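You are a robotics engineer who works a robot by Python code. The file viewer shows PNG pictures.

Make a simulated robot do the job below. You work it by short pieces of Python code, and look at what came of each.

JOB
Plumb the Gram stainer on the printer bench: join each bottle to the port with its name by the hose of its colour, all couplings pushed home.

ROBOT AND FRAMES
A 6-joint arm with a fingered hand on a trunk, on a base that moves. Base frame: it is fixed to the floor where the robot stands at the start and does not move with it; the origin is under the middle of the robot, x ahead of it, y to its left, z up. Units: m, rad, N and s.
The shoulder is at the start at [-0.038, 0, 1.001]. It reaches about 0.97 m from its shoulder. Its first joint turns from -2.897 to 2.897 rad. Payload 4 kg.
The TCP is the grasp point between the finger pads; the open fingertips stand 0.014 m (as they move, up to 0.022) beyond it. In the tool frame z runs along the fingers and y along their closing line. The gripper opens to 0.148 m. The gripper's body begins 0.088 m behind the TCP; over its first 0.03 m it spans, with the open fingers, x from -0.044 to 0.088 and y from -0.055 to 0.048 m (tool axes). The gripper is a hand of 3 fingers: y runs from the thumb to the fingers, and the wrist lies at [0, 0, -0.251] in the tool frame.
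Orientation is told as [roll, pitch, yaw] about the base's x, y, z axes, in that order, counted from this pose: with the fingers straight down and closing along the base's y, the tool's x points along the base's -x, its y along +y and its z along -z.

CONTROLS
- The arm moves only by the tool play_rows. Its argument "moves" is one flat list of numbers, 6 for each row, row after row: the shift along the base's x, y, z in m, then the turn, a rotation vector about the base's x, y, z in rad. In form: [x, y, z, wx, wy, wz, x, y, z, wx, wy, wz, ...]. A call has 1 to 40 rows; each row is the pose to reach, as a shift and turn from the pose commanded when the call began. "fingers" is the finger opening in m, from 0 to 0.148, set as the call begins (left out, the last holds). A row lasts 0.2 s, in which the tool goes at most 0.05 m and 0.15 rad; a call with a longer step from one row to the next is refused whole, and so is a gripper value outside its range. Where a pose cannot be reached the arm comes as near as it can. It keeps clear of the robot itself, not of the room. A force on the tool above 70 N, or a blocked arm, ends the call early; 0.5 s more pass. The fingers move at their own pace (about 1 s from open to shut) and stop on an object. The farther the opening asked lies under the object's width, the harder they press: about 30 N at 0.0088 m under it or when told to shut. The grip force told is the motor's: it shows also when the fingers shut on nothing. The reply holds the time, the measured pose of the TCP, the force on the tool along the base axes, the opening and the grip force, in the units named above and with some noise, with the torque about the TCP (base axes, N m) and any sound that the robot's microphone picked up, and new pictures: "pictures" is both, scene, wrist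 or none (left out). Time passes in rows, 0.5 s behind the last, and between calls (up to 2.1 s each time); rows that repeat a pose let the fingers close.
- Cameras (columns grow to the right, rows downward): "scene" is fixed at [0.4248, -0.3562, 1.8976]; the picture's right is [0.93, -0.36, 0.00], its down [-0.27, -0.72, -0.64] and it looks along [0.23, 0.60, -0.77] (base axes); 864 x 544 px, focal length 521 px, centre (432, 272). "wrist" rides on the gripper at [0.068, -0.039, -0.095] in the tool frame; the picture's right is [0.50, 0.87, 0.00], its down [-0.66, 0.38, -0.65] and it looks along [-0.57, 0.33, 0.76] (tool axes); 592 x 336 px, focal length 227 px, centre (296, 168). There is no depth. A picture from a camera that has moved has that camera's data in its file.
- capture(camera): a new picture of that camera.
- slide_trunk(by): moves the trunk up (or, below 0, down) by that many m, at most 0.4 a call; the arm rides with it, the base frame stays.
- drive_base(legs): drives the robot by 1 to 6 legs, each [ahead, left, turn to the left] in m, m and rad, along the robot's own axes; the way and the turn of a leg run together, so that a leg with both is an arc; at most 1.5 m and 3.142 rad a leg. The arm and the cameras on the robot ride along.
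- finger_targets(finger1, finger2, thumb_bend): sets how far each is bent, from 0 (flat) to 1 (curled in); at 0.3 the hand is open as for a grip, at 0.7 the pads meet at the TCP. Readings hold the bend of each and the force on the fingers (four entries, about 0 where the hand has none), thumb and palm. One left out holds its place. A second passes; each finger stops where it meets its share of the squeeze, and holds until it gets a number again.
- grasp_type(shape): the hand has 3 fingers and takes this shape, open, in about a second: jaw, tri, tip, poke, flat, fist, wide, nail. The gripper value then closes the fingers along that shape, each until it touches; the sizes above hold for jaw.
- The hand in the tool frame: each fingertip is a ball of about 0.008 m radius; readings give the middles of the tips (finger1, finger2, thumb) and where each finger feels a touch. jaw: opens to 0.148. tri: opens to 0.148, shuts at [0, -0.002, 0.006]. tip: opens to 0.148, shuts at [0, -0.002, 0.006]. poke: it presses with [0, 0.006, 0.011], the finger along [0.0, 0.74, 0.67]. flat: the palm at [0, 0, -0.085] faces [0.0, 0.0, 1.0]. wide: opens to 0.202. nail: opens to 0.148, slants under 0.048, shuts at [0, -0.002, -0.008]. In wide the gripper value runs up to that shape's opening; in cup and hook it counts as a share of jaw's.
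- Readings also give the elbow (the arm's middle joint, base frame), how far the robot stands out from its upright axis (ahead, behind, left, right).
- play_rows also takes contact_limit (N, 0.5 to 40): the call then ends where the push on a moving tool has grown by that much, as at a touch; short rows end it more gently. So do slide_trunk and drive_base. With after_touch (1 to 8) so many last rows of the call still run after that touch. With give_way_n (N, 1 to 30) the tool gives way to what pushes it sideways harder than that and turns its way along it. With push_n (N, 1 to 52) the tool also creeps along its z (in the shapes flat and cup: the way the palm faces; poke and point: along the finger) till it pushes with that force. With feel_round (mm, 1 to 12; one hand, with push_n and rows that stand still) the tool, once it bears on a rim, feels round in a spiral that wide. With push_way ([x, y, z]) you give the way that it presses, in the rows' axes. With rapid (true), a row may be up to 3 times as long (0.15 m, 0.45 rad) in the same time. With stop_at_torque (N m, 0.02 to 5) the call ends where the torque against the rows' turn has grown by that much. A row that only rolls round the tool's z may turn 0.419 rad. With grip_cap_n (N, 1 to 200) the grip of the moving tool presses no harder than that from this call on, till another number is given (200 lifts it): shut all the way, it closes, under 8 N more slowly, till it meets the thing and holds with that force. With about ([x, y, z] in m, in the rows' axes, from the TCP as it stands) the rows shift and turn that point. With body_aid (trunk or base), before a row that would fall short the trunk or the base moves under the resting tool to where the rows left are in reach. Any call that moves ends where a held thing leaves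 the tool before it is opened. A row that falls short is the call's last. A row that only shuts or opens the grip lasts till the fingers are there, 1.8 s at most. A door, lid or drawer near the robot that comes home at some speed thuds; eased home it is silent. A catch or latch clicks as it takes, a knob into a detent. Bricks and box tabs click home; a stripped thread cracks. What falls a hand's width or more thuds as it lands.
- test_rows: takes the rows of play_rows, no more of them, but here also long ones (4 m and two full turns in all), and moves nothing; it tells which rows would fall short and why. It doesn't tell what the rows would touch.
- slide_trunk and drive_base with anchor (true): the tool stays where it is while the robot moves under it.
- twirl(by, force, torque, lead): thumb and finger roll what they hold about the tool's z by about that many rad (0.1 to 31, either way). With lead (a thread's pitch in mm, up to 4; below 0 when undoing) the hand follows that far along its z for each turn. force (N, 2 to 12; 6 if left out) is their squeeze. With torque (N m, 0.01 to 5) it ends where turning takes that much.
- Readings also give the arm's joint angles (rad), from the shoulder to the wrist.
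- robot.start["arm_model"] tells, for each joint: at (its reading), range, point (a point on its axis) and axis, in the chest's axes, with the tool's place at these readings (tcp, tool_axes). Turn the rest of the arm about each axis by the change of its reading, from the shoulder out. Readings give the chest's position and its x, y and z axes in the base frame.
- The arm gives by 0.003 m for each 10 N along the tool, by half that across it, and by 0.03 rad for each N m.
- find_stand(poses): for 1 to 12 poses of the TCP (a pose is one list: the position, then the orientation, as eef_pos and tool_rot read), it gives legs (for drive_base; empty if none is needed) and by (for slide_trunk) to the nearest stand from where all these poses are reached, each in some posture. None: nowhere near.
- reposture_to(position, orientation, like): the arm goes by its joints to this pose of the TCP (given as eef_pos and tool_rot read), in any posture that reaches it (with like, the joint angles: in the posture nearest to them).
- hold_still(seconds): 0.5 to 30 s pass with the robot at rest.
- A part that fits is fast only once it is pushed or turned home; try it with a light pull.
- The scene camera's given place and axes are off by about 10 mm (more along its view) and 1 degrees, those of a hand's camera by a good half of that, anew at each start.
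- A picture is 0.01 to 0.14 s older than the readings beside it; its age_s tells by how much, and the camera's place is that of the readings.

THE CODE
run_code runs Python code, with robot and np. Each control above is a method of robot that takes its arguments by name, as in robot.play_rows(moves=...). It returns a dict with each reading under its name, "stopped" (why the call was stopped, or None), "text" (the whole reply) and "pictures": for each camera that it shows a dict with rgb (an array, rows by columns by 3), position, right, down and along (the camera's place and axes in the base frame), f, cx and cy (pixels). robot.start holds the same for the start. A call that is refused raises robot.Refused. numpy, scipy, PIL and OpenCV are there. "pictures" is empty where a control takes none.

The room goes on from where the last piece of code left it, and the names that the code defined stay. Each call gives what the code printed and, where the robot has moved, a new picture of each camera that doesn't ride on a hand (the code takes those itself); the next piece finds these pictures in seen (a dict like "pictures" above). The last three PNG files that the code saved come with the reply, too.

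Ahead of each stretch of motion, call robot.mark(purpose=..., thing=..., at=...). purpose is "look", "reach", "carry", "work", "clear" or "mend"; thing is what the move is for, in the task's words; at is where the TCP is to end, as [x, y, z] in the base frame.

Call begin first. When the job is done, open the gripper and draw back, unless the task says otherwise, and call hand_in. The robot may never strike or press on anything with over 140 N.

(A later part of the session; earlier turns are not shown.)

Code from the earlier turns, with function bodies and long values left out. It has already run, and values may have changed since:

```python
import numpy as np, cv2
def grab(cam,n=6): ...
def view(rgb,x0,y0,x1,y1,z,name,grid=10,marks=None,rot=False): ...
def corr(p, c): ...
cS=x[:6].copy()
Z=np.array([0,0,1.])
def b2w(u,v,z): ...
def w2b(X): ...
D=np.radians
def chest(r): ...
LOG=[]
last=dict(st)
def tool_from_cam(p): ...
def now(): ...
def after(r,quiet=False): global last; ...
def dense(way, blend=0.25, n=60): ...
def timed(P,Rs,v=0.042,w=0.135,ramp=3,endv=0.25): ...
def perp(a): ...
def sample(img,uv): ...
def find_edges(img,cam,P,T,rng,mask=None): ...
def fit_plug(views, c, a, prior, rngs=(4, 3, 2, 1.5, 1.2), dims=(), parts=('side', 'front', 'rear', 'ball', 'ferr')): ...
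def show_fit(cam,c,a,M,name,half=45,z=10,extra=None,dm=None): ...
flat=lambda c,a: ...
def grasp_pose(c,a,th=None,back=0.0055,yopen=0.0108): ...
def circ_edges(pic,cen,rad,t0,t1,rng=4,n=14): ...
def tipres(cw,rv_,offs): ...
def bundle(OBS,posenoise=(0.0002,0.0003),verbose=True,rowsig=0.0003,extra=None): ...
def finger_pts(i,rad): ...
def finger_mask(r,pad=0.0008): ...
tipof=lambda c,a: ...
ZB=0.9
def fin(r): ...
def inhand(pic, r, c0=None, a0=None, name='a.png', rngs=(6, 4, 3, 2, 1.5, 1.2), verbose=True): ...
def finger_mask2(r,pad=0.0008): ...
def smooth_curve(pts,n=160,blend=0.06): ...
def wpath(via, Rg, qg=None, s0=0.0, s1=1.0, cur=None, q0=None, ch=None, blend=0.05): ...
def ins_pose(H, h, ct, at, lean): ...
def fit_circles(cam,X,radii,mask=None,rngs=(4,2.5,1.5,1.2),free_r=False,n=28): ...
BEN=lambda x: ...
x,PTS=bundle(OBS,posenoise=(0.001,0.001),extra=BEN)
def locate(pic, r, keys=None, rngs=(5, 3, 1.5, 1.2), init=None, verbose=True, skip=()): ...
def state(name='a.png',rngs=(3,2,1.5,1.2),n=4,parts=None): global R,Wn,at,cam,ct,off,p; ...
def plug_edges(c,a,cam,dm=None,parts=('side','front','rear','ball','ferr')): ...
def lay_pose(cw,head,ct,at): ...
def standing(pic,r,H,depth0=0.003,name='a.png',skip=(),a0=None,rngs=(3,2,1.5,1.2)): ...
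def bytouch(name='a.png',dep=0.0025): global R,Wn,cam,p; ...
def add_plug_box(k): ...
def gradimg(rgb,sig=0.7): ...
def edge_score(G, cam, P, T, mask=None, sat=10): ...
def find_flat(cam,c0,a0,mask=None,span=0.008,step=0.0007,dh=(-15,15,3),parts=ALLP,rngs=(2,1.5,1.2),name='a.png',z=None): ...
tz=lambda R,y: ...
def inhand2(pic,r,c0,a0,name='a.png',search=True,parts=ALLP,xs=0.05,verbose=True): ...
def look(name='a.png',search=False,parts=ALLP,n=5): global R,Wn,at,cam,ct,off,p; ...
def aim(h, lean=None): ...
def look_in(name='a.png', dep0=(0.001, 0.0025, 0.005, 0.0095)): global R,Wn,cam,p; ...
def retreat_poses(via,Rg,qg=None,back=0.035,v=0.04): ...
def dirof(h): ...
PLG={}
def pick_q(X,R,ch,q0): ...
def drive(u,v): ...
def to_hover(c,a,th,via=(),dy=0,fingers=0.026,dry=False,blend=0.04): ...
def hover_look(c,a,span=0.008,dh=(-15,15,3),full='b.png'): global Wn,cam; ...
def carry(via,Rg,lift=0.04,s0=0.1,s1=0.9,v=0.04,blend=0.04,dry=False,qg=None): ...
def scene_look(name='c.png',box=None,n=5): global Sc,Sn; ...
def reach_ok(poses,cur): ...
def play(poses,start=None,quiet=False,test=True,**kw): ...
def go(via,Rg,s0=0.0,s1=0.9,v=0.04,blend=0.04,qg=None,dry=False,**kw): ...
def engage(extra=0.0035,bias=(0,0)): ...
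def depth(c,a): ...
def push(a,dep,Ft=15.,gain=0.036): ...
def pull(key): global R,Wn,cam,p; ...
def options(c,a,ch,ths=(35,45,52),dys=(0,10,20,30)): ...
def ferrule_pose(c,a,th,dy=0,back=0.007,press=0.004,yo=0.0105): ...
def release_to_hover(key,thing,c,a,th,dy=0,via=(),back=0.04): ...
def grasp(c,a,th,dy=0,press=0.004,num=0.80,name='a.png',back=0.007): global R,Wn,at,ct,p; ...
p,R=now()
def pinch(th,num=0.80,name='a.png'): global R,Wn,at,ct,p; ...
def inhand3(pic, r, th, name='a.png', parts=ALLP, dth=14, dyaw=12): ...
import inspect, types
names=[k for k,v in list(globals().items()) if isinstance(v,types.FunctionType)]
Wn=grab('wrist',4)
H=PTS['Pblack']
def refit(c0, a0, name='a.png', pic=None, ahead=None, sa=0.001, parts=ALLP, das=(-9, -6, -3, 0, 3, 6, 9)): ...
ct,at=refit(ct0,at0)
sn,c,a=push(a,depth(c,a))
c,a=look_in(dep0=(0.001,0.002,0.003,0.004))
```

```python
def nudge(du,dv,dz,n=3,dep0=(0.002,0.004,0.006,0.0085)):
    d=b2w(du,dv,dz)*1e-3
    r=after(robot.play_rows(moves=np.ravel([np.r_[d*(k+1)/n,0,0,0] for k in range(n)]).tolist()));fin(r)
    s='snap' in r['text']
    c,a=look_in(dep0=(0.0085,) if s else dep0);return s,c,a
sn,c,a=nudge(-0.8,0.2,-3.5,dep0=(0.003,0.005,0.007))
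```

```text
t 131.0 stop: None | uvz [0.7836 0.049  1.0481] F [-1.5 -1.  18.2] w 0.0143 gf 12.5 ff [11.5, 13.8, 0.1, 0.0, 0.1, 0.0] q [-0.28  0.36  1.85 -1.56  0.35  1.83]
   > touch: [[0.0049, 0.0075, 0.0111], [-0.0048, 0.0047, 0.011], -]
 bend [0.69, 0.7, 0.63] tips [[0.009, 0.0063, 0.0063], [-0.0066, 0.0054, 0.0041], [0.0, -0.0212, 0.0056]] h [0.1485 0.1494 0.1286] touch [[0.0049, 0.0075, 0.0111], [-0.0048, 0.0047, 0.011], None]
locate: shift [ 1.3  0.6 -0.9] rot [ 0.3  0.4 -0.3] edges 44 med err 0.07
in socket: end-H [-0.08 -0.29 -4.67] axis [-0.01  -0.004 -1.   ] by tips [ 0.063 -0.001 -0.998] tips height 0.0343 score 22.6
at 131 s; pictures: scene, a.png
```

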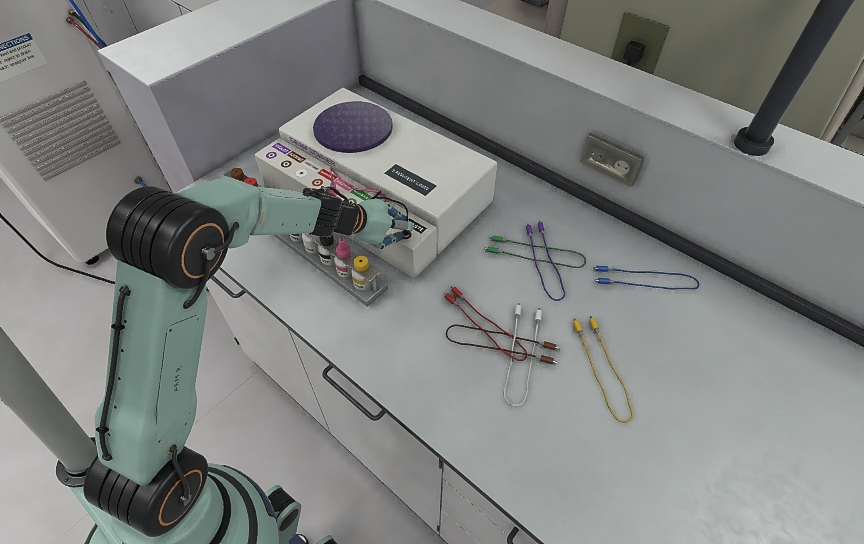

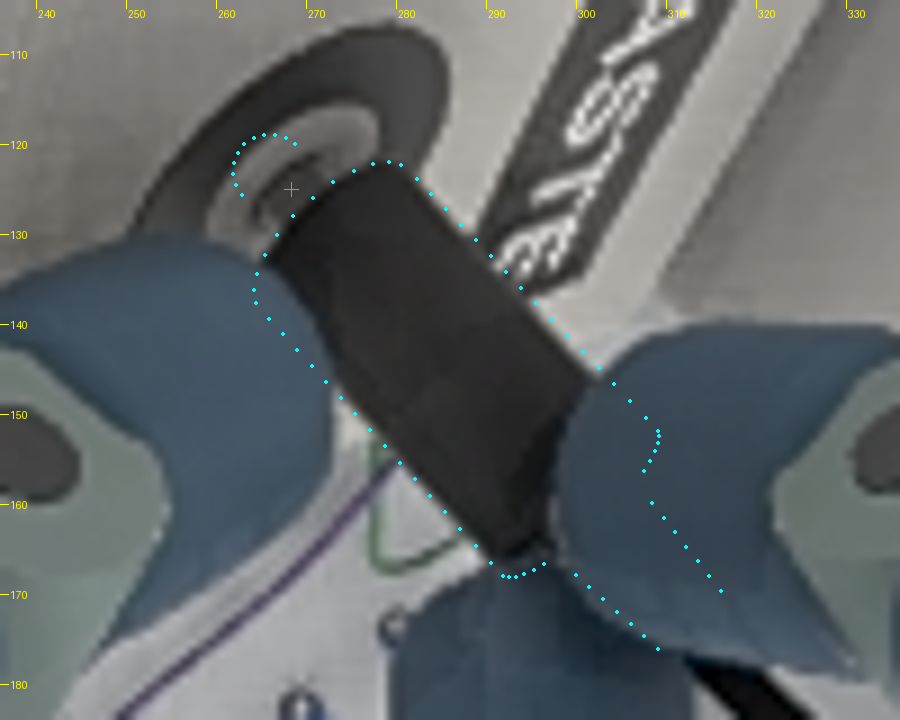

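```python
idx=[i for i,l in enumerate(LOG) if 'snap' in l[0]['text']]
def lrow(i):
    r,w=LOG[i];p_,R_=tool_from_cam(w);k=min([k for k in PTS if k[0] in 'PC'],key=lambda k:np.linalg.norm((PTS[k]-p_)[:2]))
    T=np.array(r['fingertips']);mid=p_+R_@((T[0]+T[1])/2);tc=[t for t in r['touch'][:2] if t is not None]
    tm=p_+R_@np.mean(tc,0) if tc else mid*np.nan
    print(i,r['clock'],k,'tips',(w2b(mid-PTS[k])*1e3).round(1),'touch',(w2b(tm-PTS[k])*1e3).round(1),'F',w2b(r['force']).round(1),'ff',r['finger forces'][:2],'w',r['width'],'th %.0f'%np.degrees(np.arccos(-R_[2,2])),'SNAP' if 'snap' in r['text'] else '')
for i in idx:
    for j in range(i-4,i+2): lrow(j)
    print()
for j in range(len(LOG)-3,len(LOG)): lrow(j)
print('shift',w2b(p-now()[0]))
```

```text
Traceback (most recent call last):
  File "code94", line 9, in <module>
    for j in range(i-4,i+2): lrow(j)
                             ~~~~^^^
  File "code94", line 5, in lrow
    T=np.array(r['fingertips']);mid=p_+R_@((T[0]+T[1])/2);tc=[t for t in r['touch'][:2] if t is not None]
                                                                         ~^^^^^^^^^
KeyError: 'touch'
at 131 s; pictures: none, as the robot has not moved
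```

```python
def lrow(i):
    r,w=LOG[i];p_,R_=tool_from_cam(w);k=min([k for k in PTS if k[0] in 'PC'],key=lambda k:np.linalg.norm((PTS[k]-p_)[:2]))
    T=np.array(r['fingertips']);mid=p_+R_@((T[0]+T[1])/2);tc=[t for t in (r.get('touch') or [None])[:2] if t is not None]
    tm=p_+R_@np.mean(tc,0) if tc else mid*np.nan
    print(i,r['clock'],k,'tips',(w2b(mid-PTS[k])*1e3).round(1),'touch',(w2b(tm-PTS[k])*1e3).round(1),'F',w2b(r['force']).round(1),'ff',r['finger forces'][:2],'w',r['width'],'th %.0f'%np.degrees(np.arccos(-R_[2,2])),'SNAP' if 'snap' in r['text'] else '')
for i in idx:
    for j in range(i-5,i+2): lrow(j)
    print()
for j in range(len(LOG)-3,len(LOG)): lrow(j)
print('shift',w2b(p-now()[0]))
r=robot.capture(camera='wrist');print(r['text'][:600])
```

```text
17 33.8 Cpink tips [-10.1  -3.1  59.7] touch [nan nan nan] F [0.6 0.1 0. ] ff [0.0, 0.0] w 0.0068 th 32 
18 35.2 Cpink tips [ 5.2 -2.  41.8] touch [nan nan nan] F [-0.3 -0.3  0.2] ff [0.0, 0.0] w 0.0189 th 32 
19 36.4 Cpink tips [-0.4 -0.6 40.2] touch [ 0.8 -1.2 39.1] F [ 0.2 -0.8  2.4] ff [11.2, 11.0] w 0.0069 th 33 
20 38.4 Cpink tips [ 1.5 -2.6 39.5] touch [ 3.1 -2.3 36.5] F [ 1.9 -1.6 15.6] ff [13.7, 13.9] w 0.0087 th 33 
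21 41.0 Cpink tips [ 4.1 -0.2 34.5] touch [ 5.  -0.1 31.3] F [ 0.6 -1.7 31.3] ff [17.8, 15.8] w 0.0117 th 34 
22 42.4 Cpink tips [-4.2  1.7 30.2] touch [-2.3  0.4 26. ] F [ 6.7 -0.6 27.8] ff [18.0, 19.2] w 0.0063 th 34 SNAP
23 44.1 Cpink tips [-10.1   0.3  34.5] touch [-4.  -0.5 34.8] F [ 0.8 -1.1  1.3] ff [0.0, 1.0] w 0.0 th 32 

31 62.7 Ppink tips [-1.5  2.  45.3] touch [-0.   1.3 45.1] F [-0.1 -0.5 -0.6] ff [11.6, 11.7] w 0.0163 th 43 
32 64.0 Ppink tips [ 1.3  0.5 40.9] touch [ 2.5  0.9 40.4] F [ 0.8 -0.4  6.8] ff [13.4, 12.9] w 0.0193 th 44 
33 65.5 Ppink tips [ 1.4  0.7 39.4] touch [ 2.7  0.3 38.6] F [ 0.8 -0.1  6.2] ff [11.8, 11.6] w 0.0194 th 15 
34 66.1 Ppink tips [-1.8  0.7 38.4] touch [ 0.6  0.5 37.6] F [ 0.8 -0.4 11.1] ff [13.3, 12.4] w 0.0194 th 15 
35 66.8 Ppink tips [-2.1  0.3 35.2] touch [-0.4  1.1 33.7] F [ 0.6  0.9 10.4] ff [13.6, 12.8] w 0.0194 th 15 
36 67.7 Ppink tips [-3.4 -0.6 33.6] touch [-1.2  0.3 31.5] F [ 0.2  1.1 11.7] ff [14.7, 13.4] w 0.0198 th 15 SNAP
37 68.2 Ppink tips [-3.   0.3 34.2] touch [-0.1  0.5 31.8] F [-0.7  1.6 16.1] ff [17.4, 14.7] w 0.0199 th 16 

50 93.1 Cyellow tips [-194.2  -28.3   91.7] touch [-192.6  -29.4   91.1] F [-1.3 -0.2 -0.4] ff [6.7, 6.7] w 0.008 th 27 
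51 97.2 Cwhite tips [-193.4   -2.2   90.6] touch [-192.4   -3.4   90.2] F [ 0.1  0.3 -0.1] ff [6.7, 6.7] w 0.008 th 27 
52 99.6 Cblack tips [-0.3  0.6 55.6] touch [ 0.9  0.6 55.3] F [-0.  -0.1  0.5] ff [6.4, 6.5] w 0.008 th 48 
53 101.1 Cblack tips [-3.3  2.  41.2] touch [-2.2  1.  39.7] F [ 1.  -0.5  5. ] ff [7.4, 7.3] w 0.009 th 51 
54 102.6 Cblack tips [ 1.3 -1.2 36.2] touch [ 3.3 -0.2 35.2] F [-1.6  0.6 17. ] ff [12.4, 10.4] w 0.0142 th 51 
55 103.5 Cblack tips [-1.8  0.8 30.9] touch [-0.1  0.7 29. ] F [-0.1 -0.5 12.2] ff [9.7, 9.1] w 0.0138 th 51 SNAP
56 104.7 Cblack tips [-3.8  2.6 33.1] touch [-1.6  2.6 32.6] F [-0.1 -0.8 -3.3] ff [5.7, 5.7] w 0.0069 th 50 

69 128.5 Pblack tips [-1.1  0.8 41.5] touch [-0.6 -0.1 41.2] F [0.4 0.3 5.4] ff [8.3, 8.0] w 0.0088 th 47 
70 130.1 Pblack tips [-2.9  1.5 36.5] touch [-0.7  0.1 33.9] F [-2.3 -0.5 15.4] ff [10.2, 11.5] w 0.0128 th 48 
71 131.0 Pblack tips [-3.6 -0.6 35.2] touch [ 0.7 -2.4 31.5] F [-1.5 -1.  18.2] ff [11.5, 13.8] w 0.0143 th 48 
shift [ 0.0013  0.0006 -0.0009]
taken
at 131 s; pictures: none, as the robot has not moved
```

```python
sn,c,a=nudge(-1.6,-0.9,-0.6,dep0=(0.003,0.005,0.007))
```

```text
Traceback (most recent call last):
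  File "code96", line 2, in <module>
    sn,c,a=nudge(-1.6,-0.9,-0.6,dep0=(0.003,0.005,0.007))
           ~~~~~^^^^^^^^^^^^^^^^^^^^^^^^^^^^^^^^^^^^^^^^^
  File "code93", line 4, in nudge
    r=after(robot.play_rows(moves=np.ravel([np.r_[d*(k+1)/n,0,0,0] for k in range(n)]).tolist()));fin(r)
  File "code8", line 18, in after
    print('t',r['clock'],'stop:',r['stopped'],'| uvz',w2b(p),'F',w2b(r['force']).round(1),'w',r['width'],'gf',r['gripper_force'],'ff',r['finger forces'],'q',qof(r).round(2))
                                                                                                                                                             ~~~^^^
  File "code7", line 31, in qof
    def qof(r): return np.array(r['joint angles'])[idx]
                       ~~~~~~~~~~~~~~~~~~~~~~~~~~~^^^^^
IndexError: index 22 is out of bounds for axis 0 with size 7
at 132 s; pictures: scene
```

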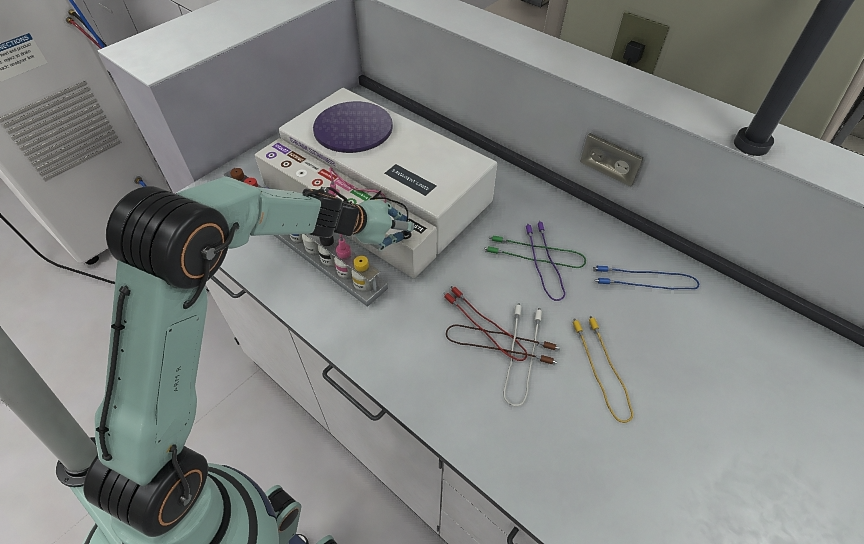

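```python
idx=[0,1,3,4,5,6]
import dis
used=set()
def walk(co):
    for ins in dis.get_instructions(co):
        if ins.opname=='LOAD_GLOBAL': used.add(ins.argval)
    for k_ in co.co_consts:
        if isinstance(k_,types.CodeType): walk(k_)
for k in names:
    f_=globals()[k]
    if isinstance(f_,types.FunctionType) and f_.__globals__ is globals(): walk(f_.__code__)
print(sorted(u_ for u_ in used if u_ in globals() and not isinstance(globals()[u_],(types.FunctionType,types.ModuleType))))
print(last['text']);c,a=look_in(dep0=(0.003,0.005,0.007,0.0085))
```

```text
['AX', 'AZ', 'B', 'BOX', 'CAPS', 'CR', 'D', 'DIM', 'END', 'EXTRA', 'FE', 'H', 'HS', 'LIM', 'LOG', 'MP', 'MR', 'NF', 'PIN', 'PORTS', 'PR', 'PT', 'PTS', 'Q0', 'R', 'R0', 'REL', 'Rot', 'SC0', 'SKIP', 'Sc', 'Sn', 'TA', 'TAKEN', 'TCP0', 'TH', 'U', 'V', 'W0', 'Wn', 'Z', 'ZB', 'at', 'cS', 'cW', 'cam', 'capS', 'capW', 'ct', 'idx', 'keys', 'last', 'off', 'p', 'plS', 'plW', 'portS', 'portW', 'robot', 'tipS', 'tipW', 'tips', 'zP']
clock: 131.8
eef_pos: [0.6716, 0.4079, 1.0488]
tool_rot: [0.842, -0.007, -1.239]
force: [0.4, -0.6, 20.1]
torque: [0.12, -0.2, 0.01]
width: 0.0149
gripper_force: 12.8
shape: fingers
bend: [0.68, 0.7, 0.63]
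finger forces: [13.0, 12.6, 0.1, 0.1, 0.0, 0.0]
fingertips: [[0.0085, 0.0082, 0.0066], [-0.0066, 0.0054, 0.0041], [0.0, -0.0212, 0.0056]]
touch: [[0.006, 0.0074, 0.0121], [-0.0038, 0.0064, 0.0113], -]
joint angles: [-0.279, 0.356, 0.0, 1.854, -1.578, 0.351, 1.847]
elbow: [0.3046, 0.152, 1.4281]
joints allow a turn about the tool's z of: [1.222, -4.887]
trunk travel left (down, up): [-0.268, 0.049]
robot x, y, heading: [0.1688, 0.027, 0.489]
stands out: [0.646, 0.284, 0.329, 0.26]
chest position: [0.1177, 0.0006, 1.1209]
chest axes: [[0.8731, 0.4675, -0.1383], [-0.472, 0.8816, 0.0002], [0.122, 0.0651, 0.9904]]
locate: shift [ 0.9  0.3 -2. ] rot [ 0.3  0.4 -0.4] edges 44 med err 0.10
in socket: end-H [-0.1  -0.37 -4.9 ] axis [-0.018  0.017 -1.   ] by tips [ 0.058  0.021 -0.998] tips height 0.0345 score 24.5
at 132 s; pictures: a.png
```

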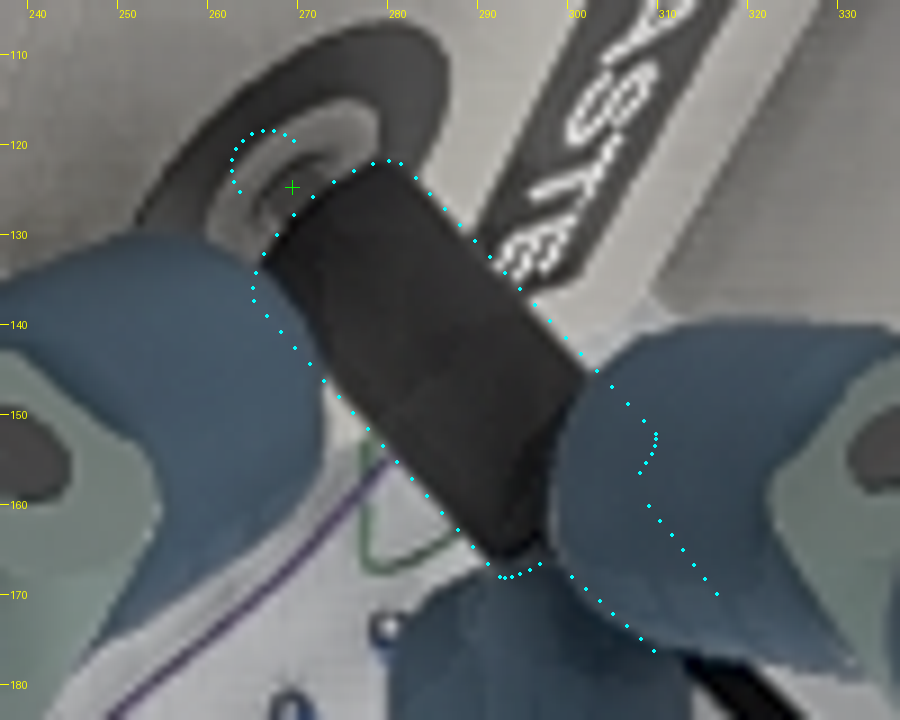

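```python
Sn=grab('scene',24);Sc=corr(Sn,cS)
show_fit(Sc,c,a,None,'b.png',half=16,z=28,extra=[H])
g=(255*(Wn['rgb']/255.)**0.5).astype(np.uint8);view(g,245,100,325,180,11,'c.png')
```

```text
at 132 s; pictures: b.png, c.png
```

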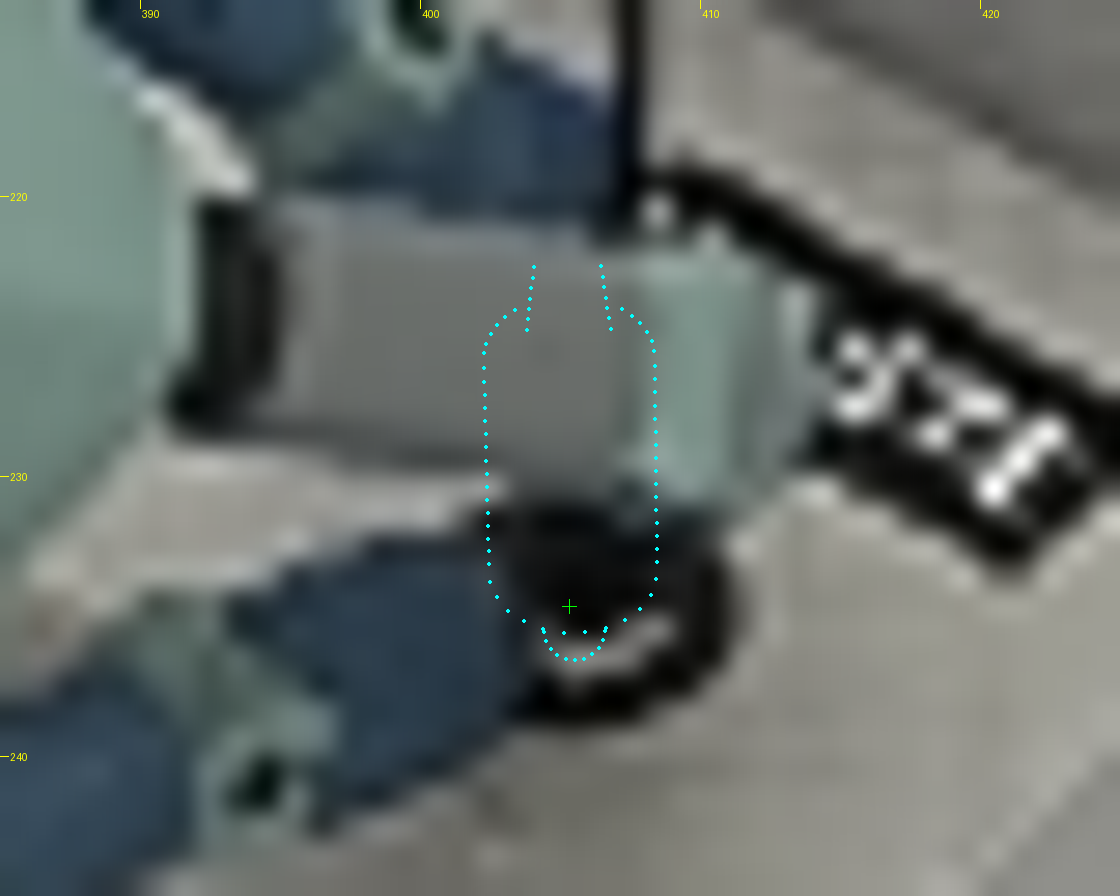

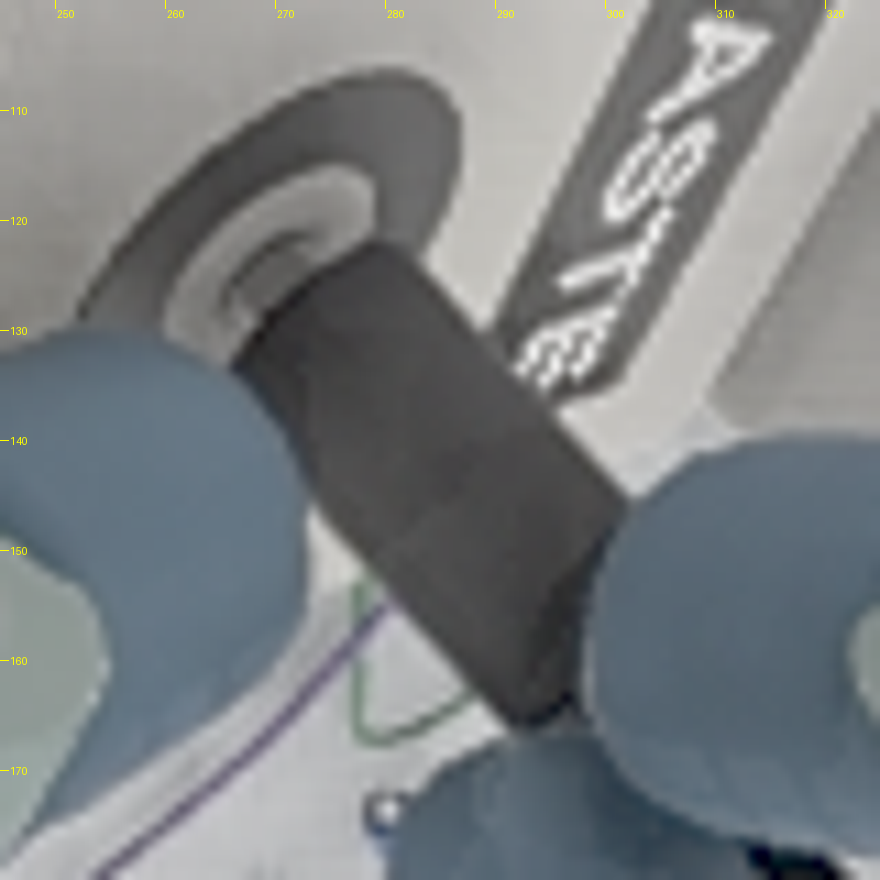

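```python
def touchinfo():
    T=np.array(last['fingertips']);mid=p+R@((T[0]+T[1])/2);tc=[t for t in (last.get('touch') or [None])[:2] if t is not None]
    tm=p+R@np.mean(tc,0) if tc else mid*np.nan;F=np.array(last['force']);tq=np.array(last['torque'])
    print('  tips',(w2b(mid-H)*1e3).round(1),'touch',(w2b(tm-H)*1e3).round(1),'F',w2b(F).round(1),'torque about hole',w2b(tq+np.cross(p-H,F)).round(3))
touchinfo()
sn,c,a=nudge(-1.5,2.2,-0.3,dep0=(0.003,0.005,0.007));touchinfo()
```

```text
tips [-2.1 -0.8 34.5] touch [ 2.7 -1.4 30.4] F [ 0.1 -0.7 20.1] torque about hole [ 0.029 -0.016  0.018]
t 132.8 stop: None | uvz [0.7826 0.0516 1.0456] F [-0.1 -0.6 12.7] w 0.0138 gf 10.5 ff [10.1, 12.2, 0.0, 0.0, 0.1, 0.0] q [-0.28  0.36  1.86 -1.58  0.36  1.85]
   > touch: [[0.0058, 0.0061, 0.0105], [-0.004, 0.0052, 0.011], -]
   > heard: snap
 bend [0.69, 0.7, 0.63] tips [[0.0091, 0.0071, 0.0057], [-0.0066, 0.0054, 0.0041], [0.0, -0.0212, 0.0056]] h [0.147  0.1469 0.126 ] touch [[0.0058, 0.0061, 0.0105], [-0.004, 0.0052, 0.011], None]
locate: shift [-0.1  0.  -1.3] rot [ 0.   0.1 -0.5] edges 45 med err 0.17
in socket: end-H [ 0.4  -0.74 -8.39] axis [ 0.059 -0.063 -0.996] by tips [ 0.136 -0.061 -0.989] tips height 0.0318 score 26.8
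  tips [-4.6  2.1 31.8] touch [-0.8  1.1 27.5] F [-0.1 -0.6 12.7] torque about hole [-0.008 -0.03   0.008]
at 133 s; pictures: scene, a.png
```

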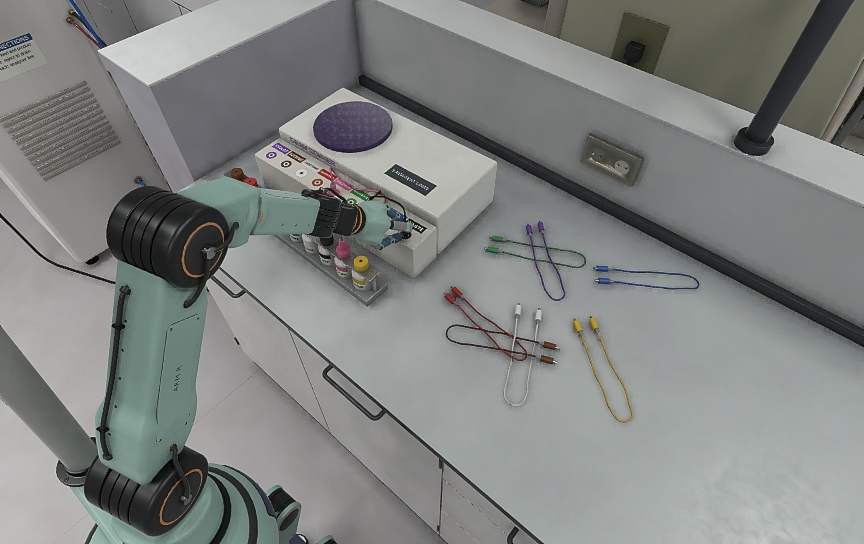

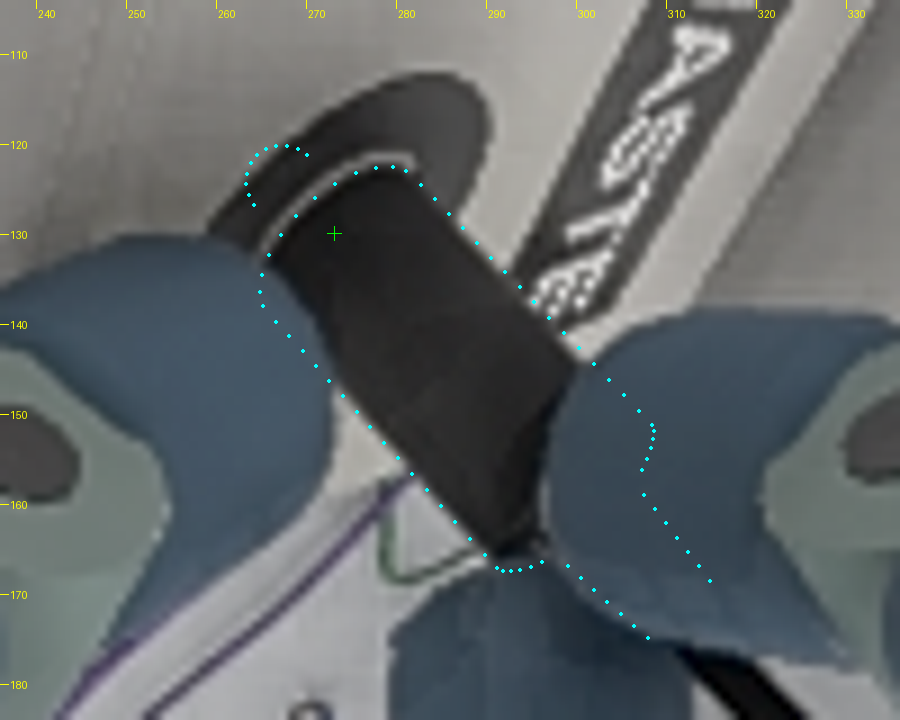

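```python
pull('Pblack');touchinfo()
scene_look('c.png',box=dict(u0=0.62,u1=1.25,v0=-0.62,v1=0.1,res=0.0006))
```

```text
t 133.9 stop: None | uvz [0.7854 0.0503 1.0506] F [-0.1  2.  -2. ] w 0.0083 gf 6.1 ff [5.9, 6.0, 0.0, 0.0, 0.0, 0.0] q [-0.28  0.35  1.84 -1.48  0.35  1.75]
   > touch: [[0.0056, 0.0015, 0.0093], [-0.0017, 0.0027, 0.0075], -]
 bend [0.71, 0.72, 0.63] tips [[0.0083, 0.0003, 0.0036], [-0.0059, 0.001, 0.0027], [0.0, -0.0212, 0.0056]] h [0.1484 0.1496 0.1313] touch [[0.0056, 0.0015, 0.0093], [-0.0017, 0.0027, 0.0075], None]
locate: shift [-0.1  1.  -1.9] rot [ 0.3  0.4 -0.5] edges 40 med err 0.10
  tips [-6.8  2.5 33.3] touch [-1.9  2.5 30.8] F [-0.1  2.  -2. ] torque about hole [-0.04   0.017 -0.019]
at 134 s; pictures: scene, a.png, c.png
```

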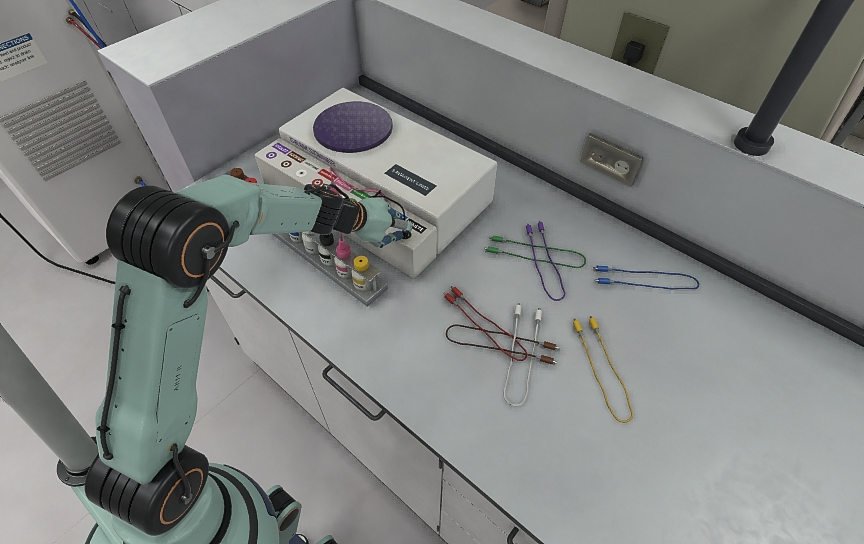

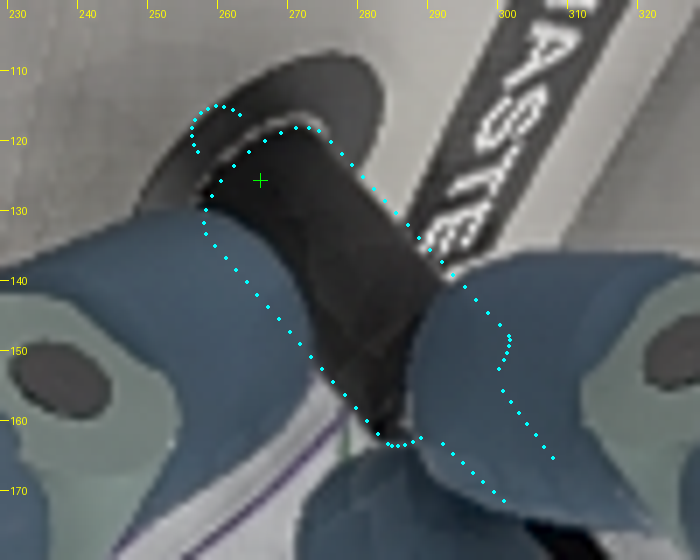

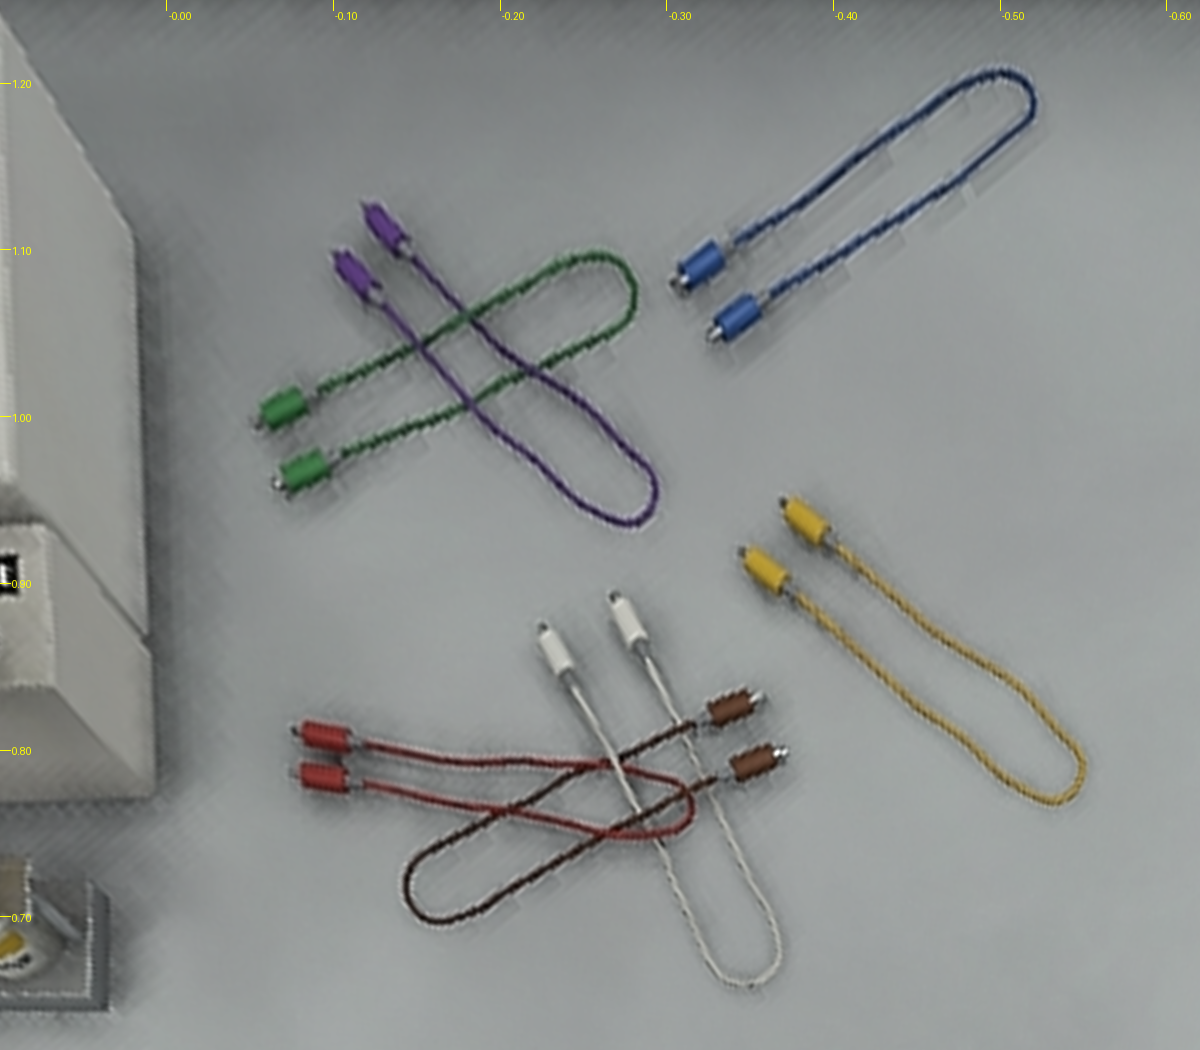

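```python
for i_,(r_,w_) in enumerate(LOG):
    p_,R_=tool_from_cam(w_)
    if p_[2]<0.93:
        T_=np.array(r_['fingertips']);print(i_,r_['clock'],w2b(p_).round(4),'th %.0f'%np.degrees(np.arcsin(-R_[2,2])),'F',w2b(r_['force']).round(1),'ff',r_['finger forces'][:2],'bend',r_['bend'][:2],'x %.4f y %.4f z %.4f'%((T_[0,0]-T_[1,0])/2,T_[:2,1].mean(),T_[:2,2].mean()),'h',((T_@R_.T+p_)[:2,2]-ZB).round(4))
cw1,aw1=find_flat(Sc,*PLG['w1'],span=0.006,dh=(-9,9,3),parts=('side','front','rear'),rngs=(1.2,1),name=None)
cw2_,aw2=find_flat(Sc,*PLG['w2'],span=0.006,dh=(-9,9,3),parts=('side','front','rear'),rngs=(1.2,1),name=None)
options(cw1,aw1,chest(last),ths=(45,),dys=(0,-10,10))
```

```text
3 11.1 [ 0.555  -0.3853  0.9246] th 32 F [ 0.4 -0.2  0.8] ff [0.3, 0.0] bend [0.62, 0.62] x 0.0194 y 0.0109 z 0.0057 h [0.0123 0.0124]
4 13.0 [ 0.5564 -0.3878  0.9215] th 32 F [-0.1 -0.5  0.4] ff [0.5, 0.5] bend [0.62, 0.62] x 0.0199 y 0.0110 z 0.0058 h [0.0092 0.009 ]
5 13.7 [ 0.5558 -0.3892  0.9188] th 32 F [ 1.2 -0.4  3.4] ff [2.5, 1.4] bend [0.63, 0.63] x 0.0204 y 0.0102 z 0.0051 h [0.0071 0.0079]
6 16.1 [ 0.5554 -0.3891  0.9188] th 32 F [ 0.2 -1.5  4. ] ff [2.1, 3.5] bend [0.68, 0.68] x 0.0103 y 0.0021 z 0.0072 h [0.0121 0.0144]
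7 18.1 [ 0.5549 -0.3883  0.9168] th 32 F [ 0.2 -0.3  8. ] ff [4.6, 3.0] bend [0.64, 0.64] x 0.0180 y 0.0080 z 0.0055 h [0.0071 0.0071]
8 19.2 [ 0.5553 -0.3878  0.9164] th 32 F [-1.  -1.5  3.9] ff [6.7, 7.8] bend [0.64, 0.67] x 0.0126 y 0.0047 z 0.0086 h [0.0081 0.0077]
25 50.5 [ 0.6376 -0.0581  0.9232] th 55 F [-0.7  0.7 -1. ] ff [0.0, 0.0] bend [0.63, 0.63] x 0.0181 y 0.0106 z 0.0062 h [0.0119 0.0123]
26 51.6 [ 0.6381 -0.0557  0.915 ] th 55 F [-0.2  3.8 13.5] ff [7.1, 6.8] bend [0.65, 0.65] x 0.0185 y 0.0069 z 0.0043 h [0.0078 0.0071]
27 52.5 [ 0.6382 -0.056   0.9156] th 55 F [-0.1  2.6 14.1] ff [19.6, 19.8] bend [0.69, 0.69] x 0.0082 y 0.0031 z 0.0071 h [0.0087 0.0073]
43 79.6 [ 0.6969 -0.2902  0.9179] th 35 F [ 1.5 -2.6  6.6] ff [0.0, 0.0] bend [0.63, 0.63] x 0.0182 y 0.0095 z 0.0062 h [0.0065 0.0067]
44 81.0 [ 0.6957 -0.2892  0.9162] th 35 F [-0.7  0.1  0.2] ff [10.3, 10.1] bend [0.71, 0.71] x 0.0065 y 0.0024 z 0.0050 h [0.0118 0.0109]
45 82.6 [ 0.6958 -0.2893  0.9182] th 45 F [ 0.1 -0.3  8.4] ff [3.2, 4.4] bend [0.62, 0.61] x 0.0217 y 0.0101 z 0.0061 h [0.0071 0.0064]
46 84.7 [ 0.7029 -0.2938  0.9183] th 45 F [-0.9 -2.1  8. ] ff [2.7, 5.6] bend [0.64, 0.64] x 0.0173 y 0.0099 z 0.0053 h [0.0079 0.0073]
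47 86.0 [ 0.7038 -0.2934  0.9174] th 45 F [ 0.8 -2.   3.1] ff [1.6, 1.8] bend [0.66, 0.67] x 0.0114 y 0.0037 z 0.0077 h [0.0096 0.0091]
48 87.1 [ 0.7031 -0.2929  0.9167] th 45 F [0.1 0.6 0. ] ff [3.9, 3.9] bend [0.69, 0.69] x 0.0094 y 0.0029 z 0.0065 h [0.0098 0.0103]
49 88.9 [ 0.703  -0.2929  0.9166] th 45 F [ 0.1 -0.6  0.6] ff [7.0, 7.2] bend [0.71, 0.7] x 0.0084 y 0.0002 z 0.0046 h [0.0137 0.0127]
58 111.3 [0.5907 0.1184 0.9183] th 43 F [-0.2  2.7  6.7] ff [1.6, 5.1] bend [0.63, 0.63] x 0.0182 y 0.0092 z 0.0052 h [0.0086 0.0072]
59 112.4 [0.5917 0.1174 0.9157] th 42 F [0.8 0.5 0.3] ff [3.2, 2.4] bend [0.7, 0.71] x 0.0084 y 0.0029 z 0.0035 h [0.0115 0.011 ]
60 113.3 [0.5717 0.1192 0.9168] th 42 F [-0.5 -0.4 -0.4] ff [3.1, 2.3] bend [0.7, 0.71] x 0.0079 y 0.0024 z 0.0042 h [0.0118 0.0127]
61 114.6 [0.5714 0.1187 0.9173] th 42 F [0.  0.9 3.2] ff [1.3, 2.7] bend [0.66, 0.66] x 0.0132 y 0.0075 z 0.0065 h [0.0072 0.0076]
62 116.9 [0.5792 0.1238 0.9173] th 47 F [0.1 0.5 4.4] ff [2.5, 2.7] bend [0.64, 0.64] x 0.0186 y 0.0078 z 0.0050 h [0.0084 0.0081]
63 118.2 [0.5776 0.1232 0.9165] th 47 F [ 0.2 -0.   0.6] ff [3.0, 2.8] bend [0.7, 0.71] x 0.0078 y 0.0023 z 0.0033 h [0.0115 0.0136]
64 119.1 [0.5784 0.1227 0.9175] th 47 F [-0.   0.1  8.3] ff [4.1, 3.9] bend [0.64, 0.64] x 0.0175 y 0.0086 z 0.0048 h [0.0078 0.0084]
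65 120.0 [0.5787 0.1256 0.917 ] th 47 F [0.4 1.5 6.9] ff [3.3, 3.3] bend [0.67, 0.67] x 0.0108 y 0.0043 z 0.0074 h [0.009  0.0084]
66 120.9 [0.5774 0.1239 0.9139] th 47 F [-0.1 -0.2 -0.7] ff [4.2, 3.9] bend [0.7, 0.7] x 0.0083 y 0.0020 z 0.0052 h [0.0088 0.0085]
67 121.8 [0.5775 0.124  0.9139] th 47 F [ 0.4  0.5 -0.6] ff [6.4, 6.1] bend [0.71, 0.71] x 0.0080 y -0.0002 z 0.0037 h [0.0112 0.0113]
flat: uvz [ 0.8633 -0.2323  0.9068] head 18.6 tilt -0.00 score 40/56
flat: uvz [ 0.8805 -0.2761  0.9068] head 21.8 tilt -0.00 score 44/56
45 0 (array([0.43, 0.79, 1.44, 1.37, 0.56, 1.27]), array([0.015, 8.   ])) [0.049 8.   ]
45 -10 (array([0.39, 0.75, 1.53, 1.57, 0.4 , 1.22]), array([0.015, 8.   ])) [0.049 8.   ]
45 10 (array([0.47, 0.85, 1.32, 1.22, 0.72, 1.28]), array([0.015, 9.   ])) [0.049 9.   ]
at 134 s; pictures: none, as the robot has not moved
```

```python
c,a=cw1,dirof(24)
r=release_to_hover('Pblack','white hose coupling',c,a,D(45),via=[b2w(0.75,-0.10,1.11)])
c,a=hover_look(c,a,span=0.01)
```

```text
rows 26 err 0.0000 margin [2.36 1.23 0.62 1.46 1.33 1.31] min|j6| 0.39 maxstep 0.13 clear 0.015 (part 8,row 25) qend [0.45 0.83 1.38 1.28 0.65 1.28]
t 139.9 stop: None | uvz [ 0.8178 -0.2523  0.9518] F [ 0.3 -0.6  0.1] w 0.0266 gf 0.1 ff [0.1, 0.0, 0.0, 0.1, 0.0, 0.0] q [0.49 0.72 1.47 1.25 0.68 1.29]
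flat: uvz [ 0.8552 -0.2297  0.9067] head 26.0 tilt -0.01 score 46/67
at 140 s; pictures: scene, a.png, b.png
```

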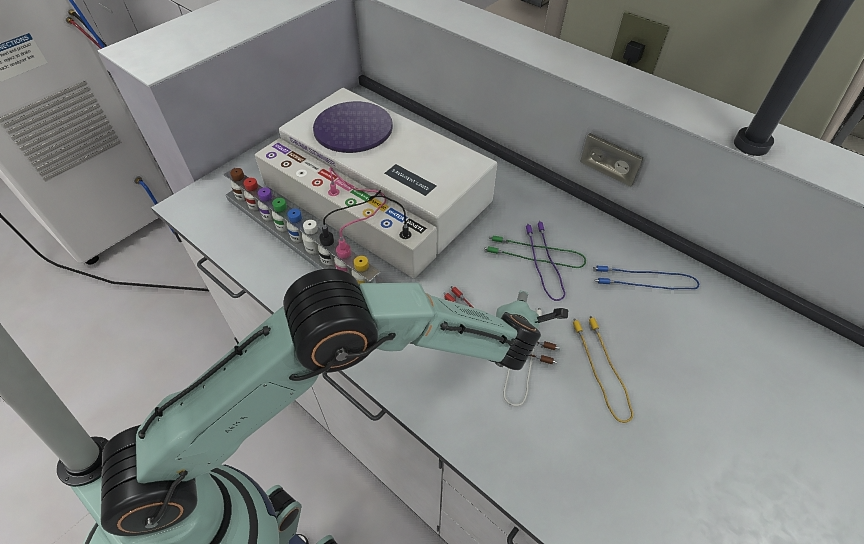

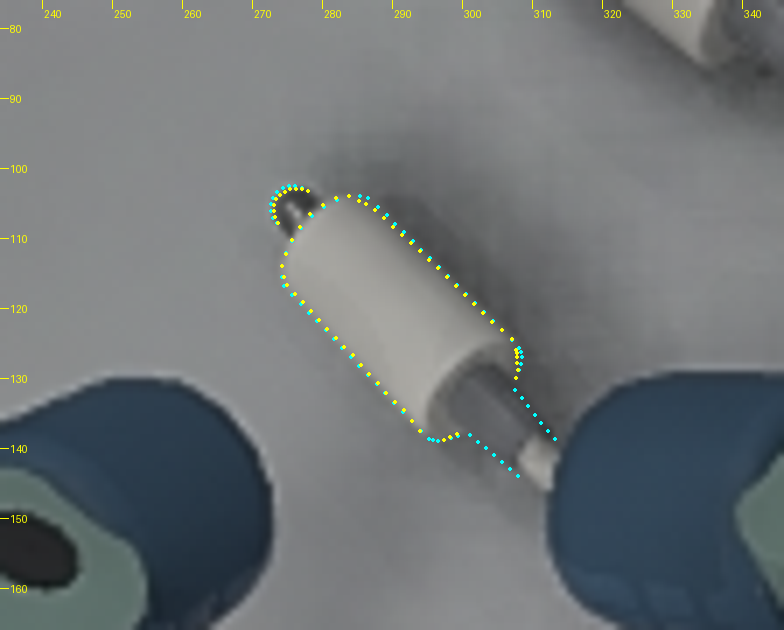

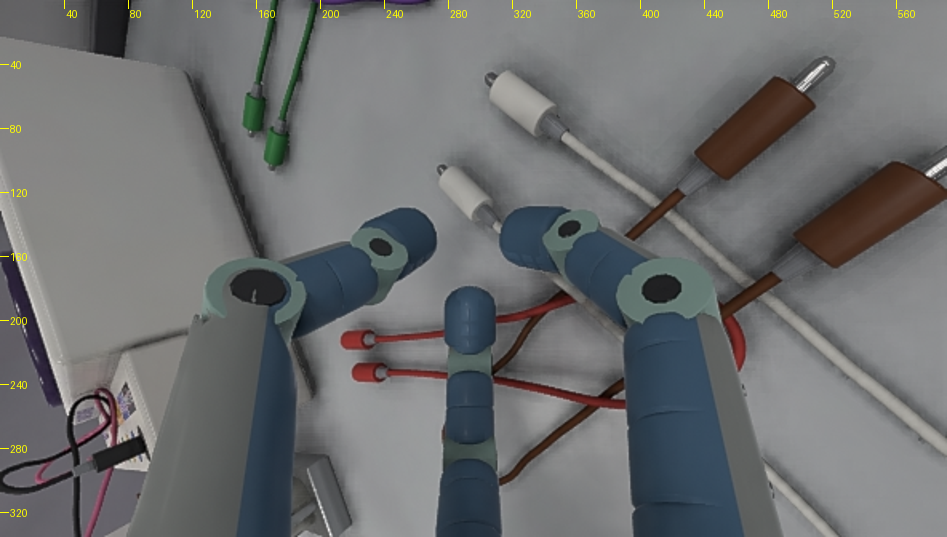

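```python
def tipstate():
    p_,R_=now();T=np.array(last['fingertips']);return (T[0,0]-T[1,0])/2,((T@R_.T+p_)[:2,2]-ZB).mean(),np.mean(last['finger forces'][:2])
def down(c,a,th,dy=0,press=0.0048,back=0.0065):
    Xg,Rg=ferrule_pose(c,a,th,dy,press=press,back=back);cur=now();f=Rg[:,2]*[1,1,0];f/=np.linalg.norm(f)
    poses=timed(*dense([cur,(Xg+0.014*Z-0.003*f,Rg),(Xg,Rg)],blend=0.1),v=0.016,ramp=2,endv=0.3)
    r=play(poses,start=cur);fin(r)
    return not(r['stopped'] or r['force'][2]>16 or (r['force'][2]>4 and max(r['finger forces'][:2])<1))
def squeeze(th,name='a.png',nums=(0.72,0.80,0.80),need=6.0):
    global ct,at,Wn,p,R
    for k,num in enumerate(nums):
        r=after(robot.finger_targets(finger1=num,finger2=num));fin(r);x,h,f=tipstate()
        if f>=need or (k==0 and h>0.012): break
    Wn=grab('wrist',4);p,R=now();ct,at=inhand3(Wn,last,th,name=name)
def grip(c,a,th,dy=0,press=0.0048,back=0.0065,Fmin=6.0):
    if not down(c,a,th,dy,press,back): print('CHECK');return
    F=last['force'][2]
    if F<Fmin:
        dz=min(0.003,(8.5-F)*0.00055);r=after(robot.play_rows(moves=[0,0,-dz,0,0,0]));fin(r)
    squeeze(th)
grip(c,a,D(45))
```

```text
t 141.2 stop: None | uvz [ 0.8355 -0.2391  0.9185] F [-1.4  0.4  4.4] w 0.0266 gf 0.1 ff [2.0, 2.1, 0.1, 0.1, 0.0, 0.0] q [0.47 0.82 1.39 1.28 0.68 1.25]
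   > touch: [[0.0164, 0.0127, 0.0122], [-0.0154, 0.0126, 0.0153], -]
 bend [0.64, 0.64, 0.63] tips [[0.0179, 0.0091, 0.0051], [-0.0173, 0.0085, 0.0056], [0.0, -0.0212, 0.0056]] h [0.0084 0.0085 0.0296] touch [[0.0164, 0.0127, 0.0122], [-0.0154, 0.0126, 0.0153], None]
t 141.9 stop: None | uvz [ 0.8341 -0.2399  0.9177] F [-1.4 -0.6  7.7] w 0.0256 gf 0.1 ff [4.4, 3.4, 0.0, 0.0, 0.0, 0.0] q [0.47 0.82 1.39 1.28 0.68 1.24]
   > touch: [[0.0145, 0.0123, 0.0143], [-0.0149, 0.0123, 0.0141], -]
 bend [0.64, 0.64, 0.63] tips [[0.0176, 0.0078, 0.0052], [-0.0176, 0.008, 0.0048], [0.0, -0.0212, 0.0056]] h [0.0085 0.0087 0.0288] touch [[0.0145, 0.0123, 0.0143], [-0.0149, 0.0123, 0.0141], None]
t 142.8 stop: None | uvz [ 0.8353 -0.2393  0.9163] F [-0.8 -0.8  6.2] w 0.0115 gf 4.0 ff [3.7, 4.1, 0.0, 0.1, 0.0, 0.0] q [0.47 0.82 1.39 1.28 0.68 1.24]
   > touch: [[0.0055, 0.0067, 0.0158], [-0.0077, 0.0073, 0.0165], -]
 bend [0.68, 0.67, 0.63] tips [[0.0098, 0.0044, 0.0078], [-0.0111, 0.0033, 0.0071], [0.0, -0.0212, 0.0056]] h [0.0077 0.009  0.0275] touch [[0.0055, 0.0067, 0.0158], [-0.0077, 0.0073, 0.0165], None]
t 143.8 stop: None | uvz [ 0.8343 -0.2388  0.9124] F [-0.1  0.   0. ] w 0.0089 gf 5.3 ff [5.6, 5.7, 0.1, 0.1, 0.0, 0.1] q [0.46 0.82 1.39 1.28 0.68 1.24]
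   > touch: [[0.0032, 0.001, 0.0062], [-0.0045, 0.0009, 0.0063], -]
 bend [0.7, 0.7, 0.63] tips [[0.0084, 0.0021, 0.0052], [-0.0091, 0.0021, 0.0062], [0.0, -0.0212, 0.0056]] h [0.0072 0.0066 0.0235] touch [[0.0032, 0.001, 0.0062], [-0.0045, 0.0009, 0.0063], None]
t 144.7 stop: None | uvz [ 0.8342 -0.2388  0.9125] F [0.2 0.1 1.1] w 0.0079 gf 8.1 ff [8.1, 8.2, 0.1, 0.0, 0.3, 0.0] q [0.46 0.82 1.39 1.28 0.68 1.24]
   > touch: [[0.0031, 0.0002, 0.0041], [-0.0027, -0.0001, 0.0053], -]
 bend [0.71, 0.71, 0.63] tips [[0.0081, 0.0006, 0.0035], [-0.0098, -0.0005, 0.004], [0.0, -0.0212, 0.0056]] h [0.0096 0.0101 0.0236] touch [[0.0031, 0.0002, 0.0041], [-0.0027, -0.0001, 0.0053], None]
in hand c [-0.0016 -0.0136  0.0191] a [-0.0335 -0.6566  0.7535] angle 41.1 rear ahead of tips 0.0081 axis off [-0.0001 -0.0002 -0.0001] edges 39.5 end [-0.0023 -0.0281  0.0357]
at 145 s; pictures: scene, a.png
```

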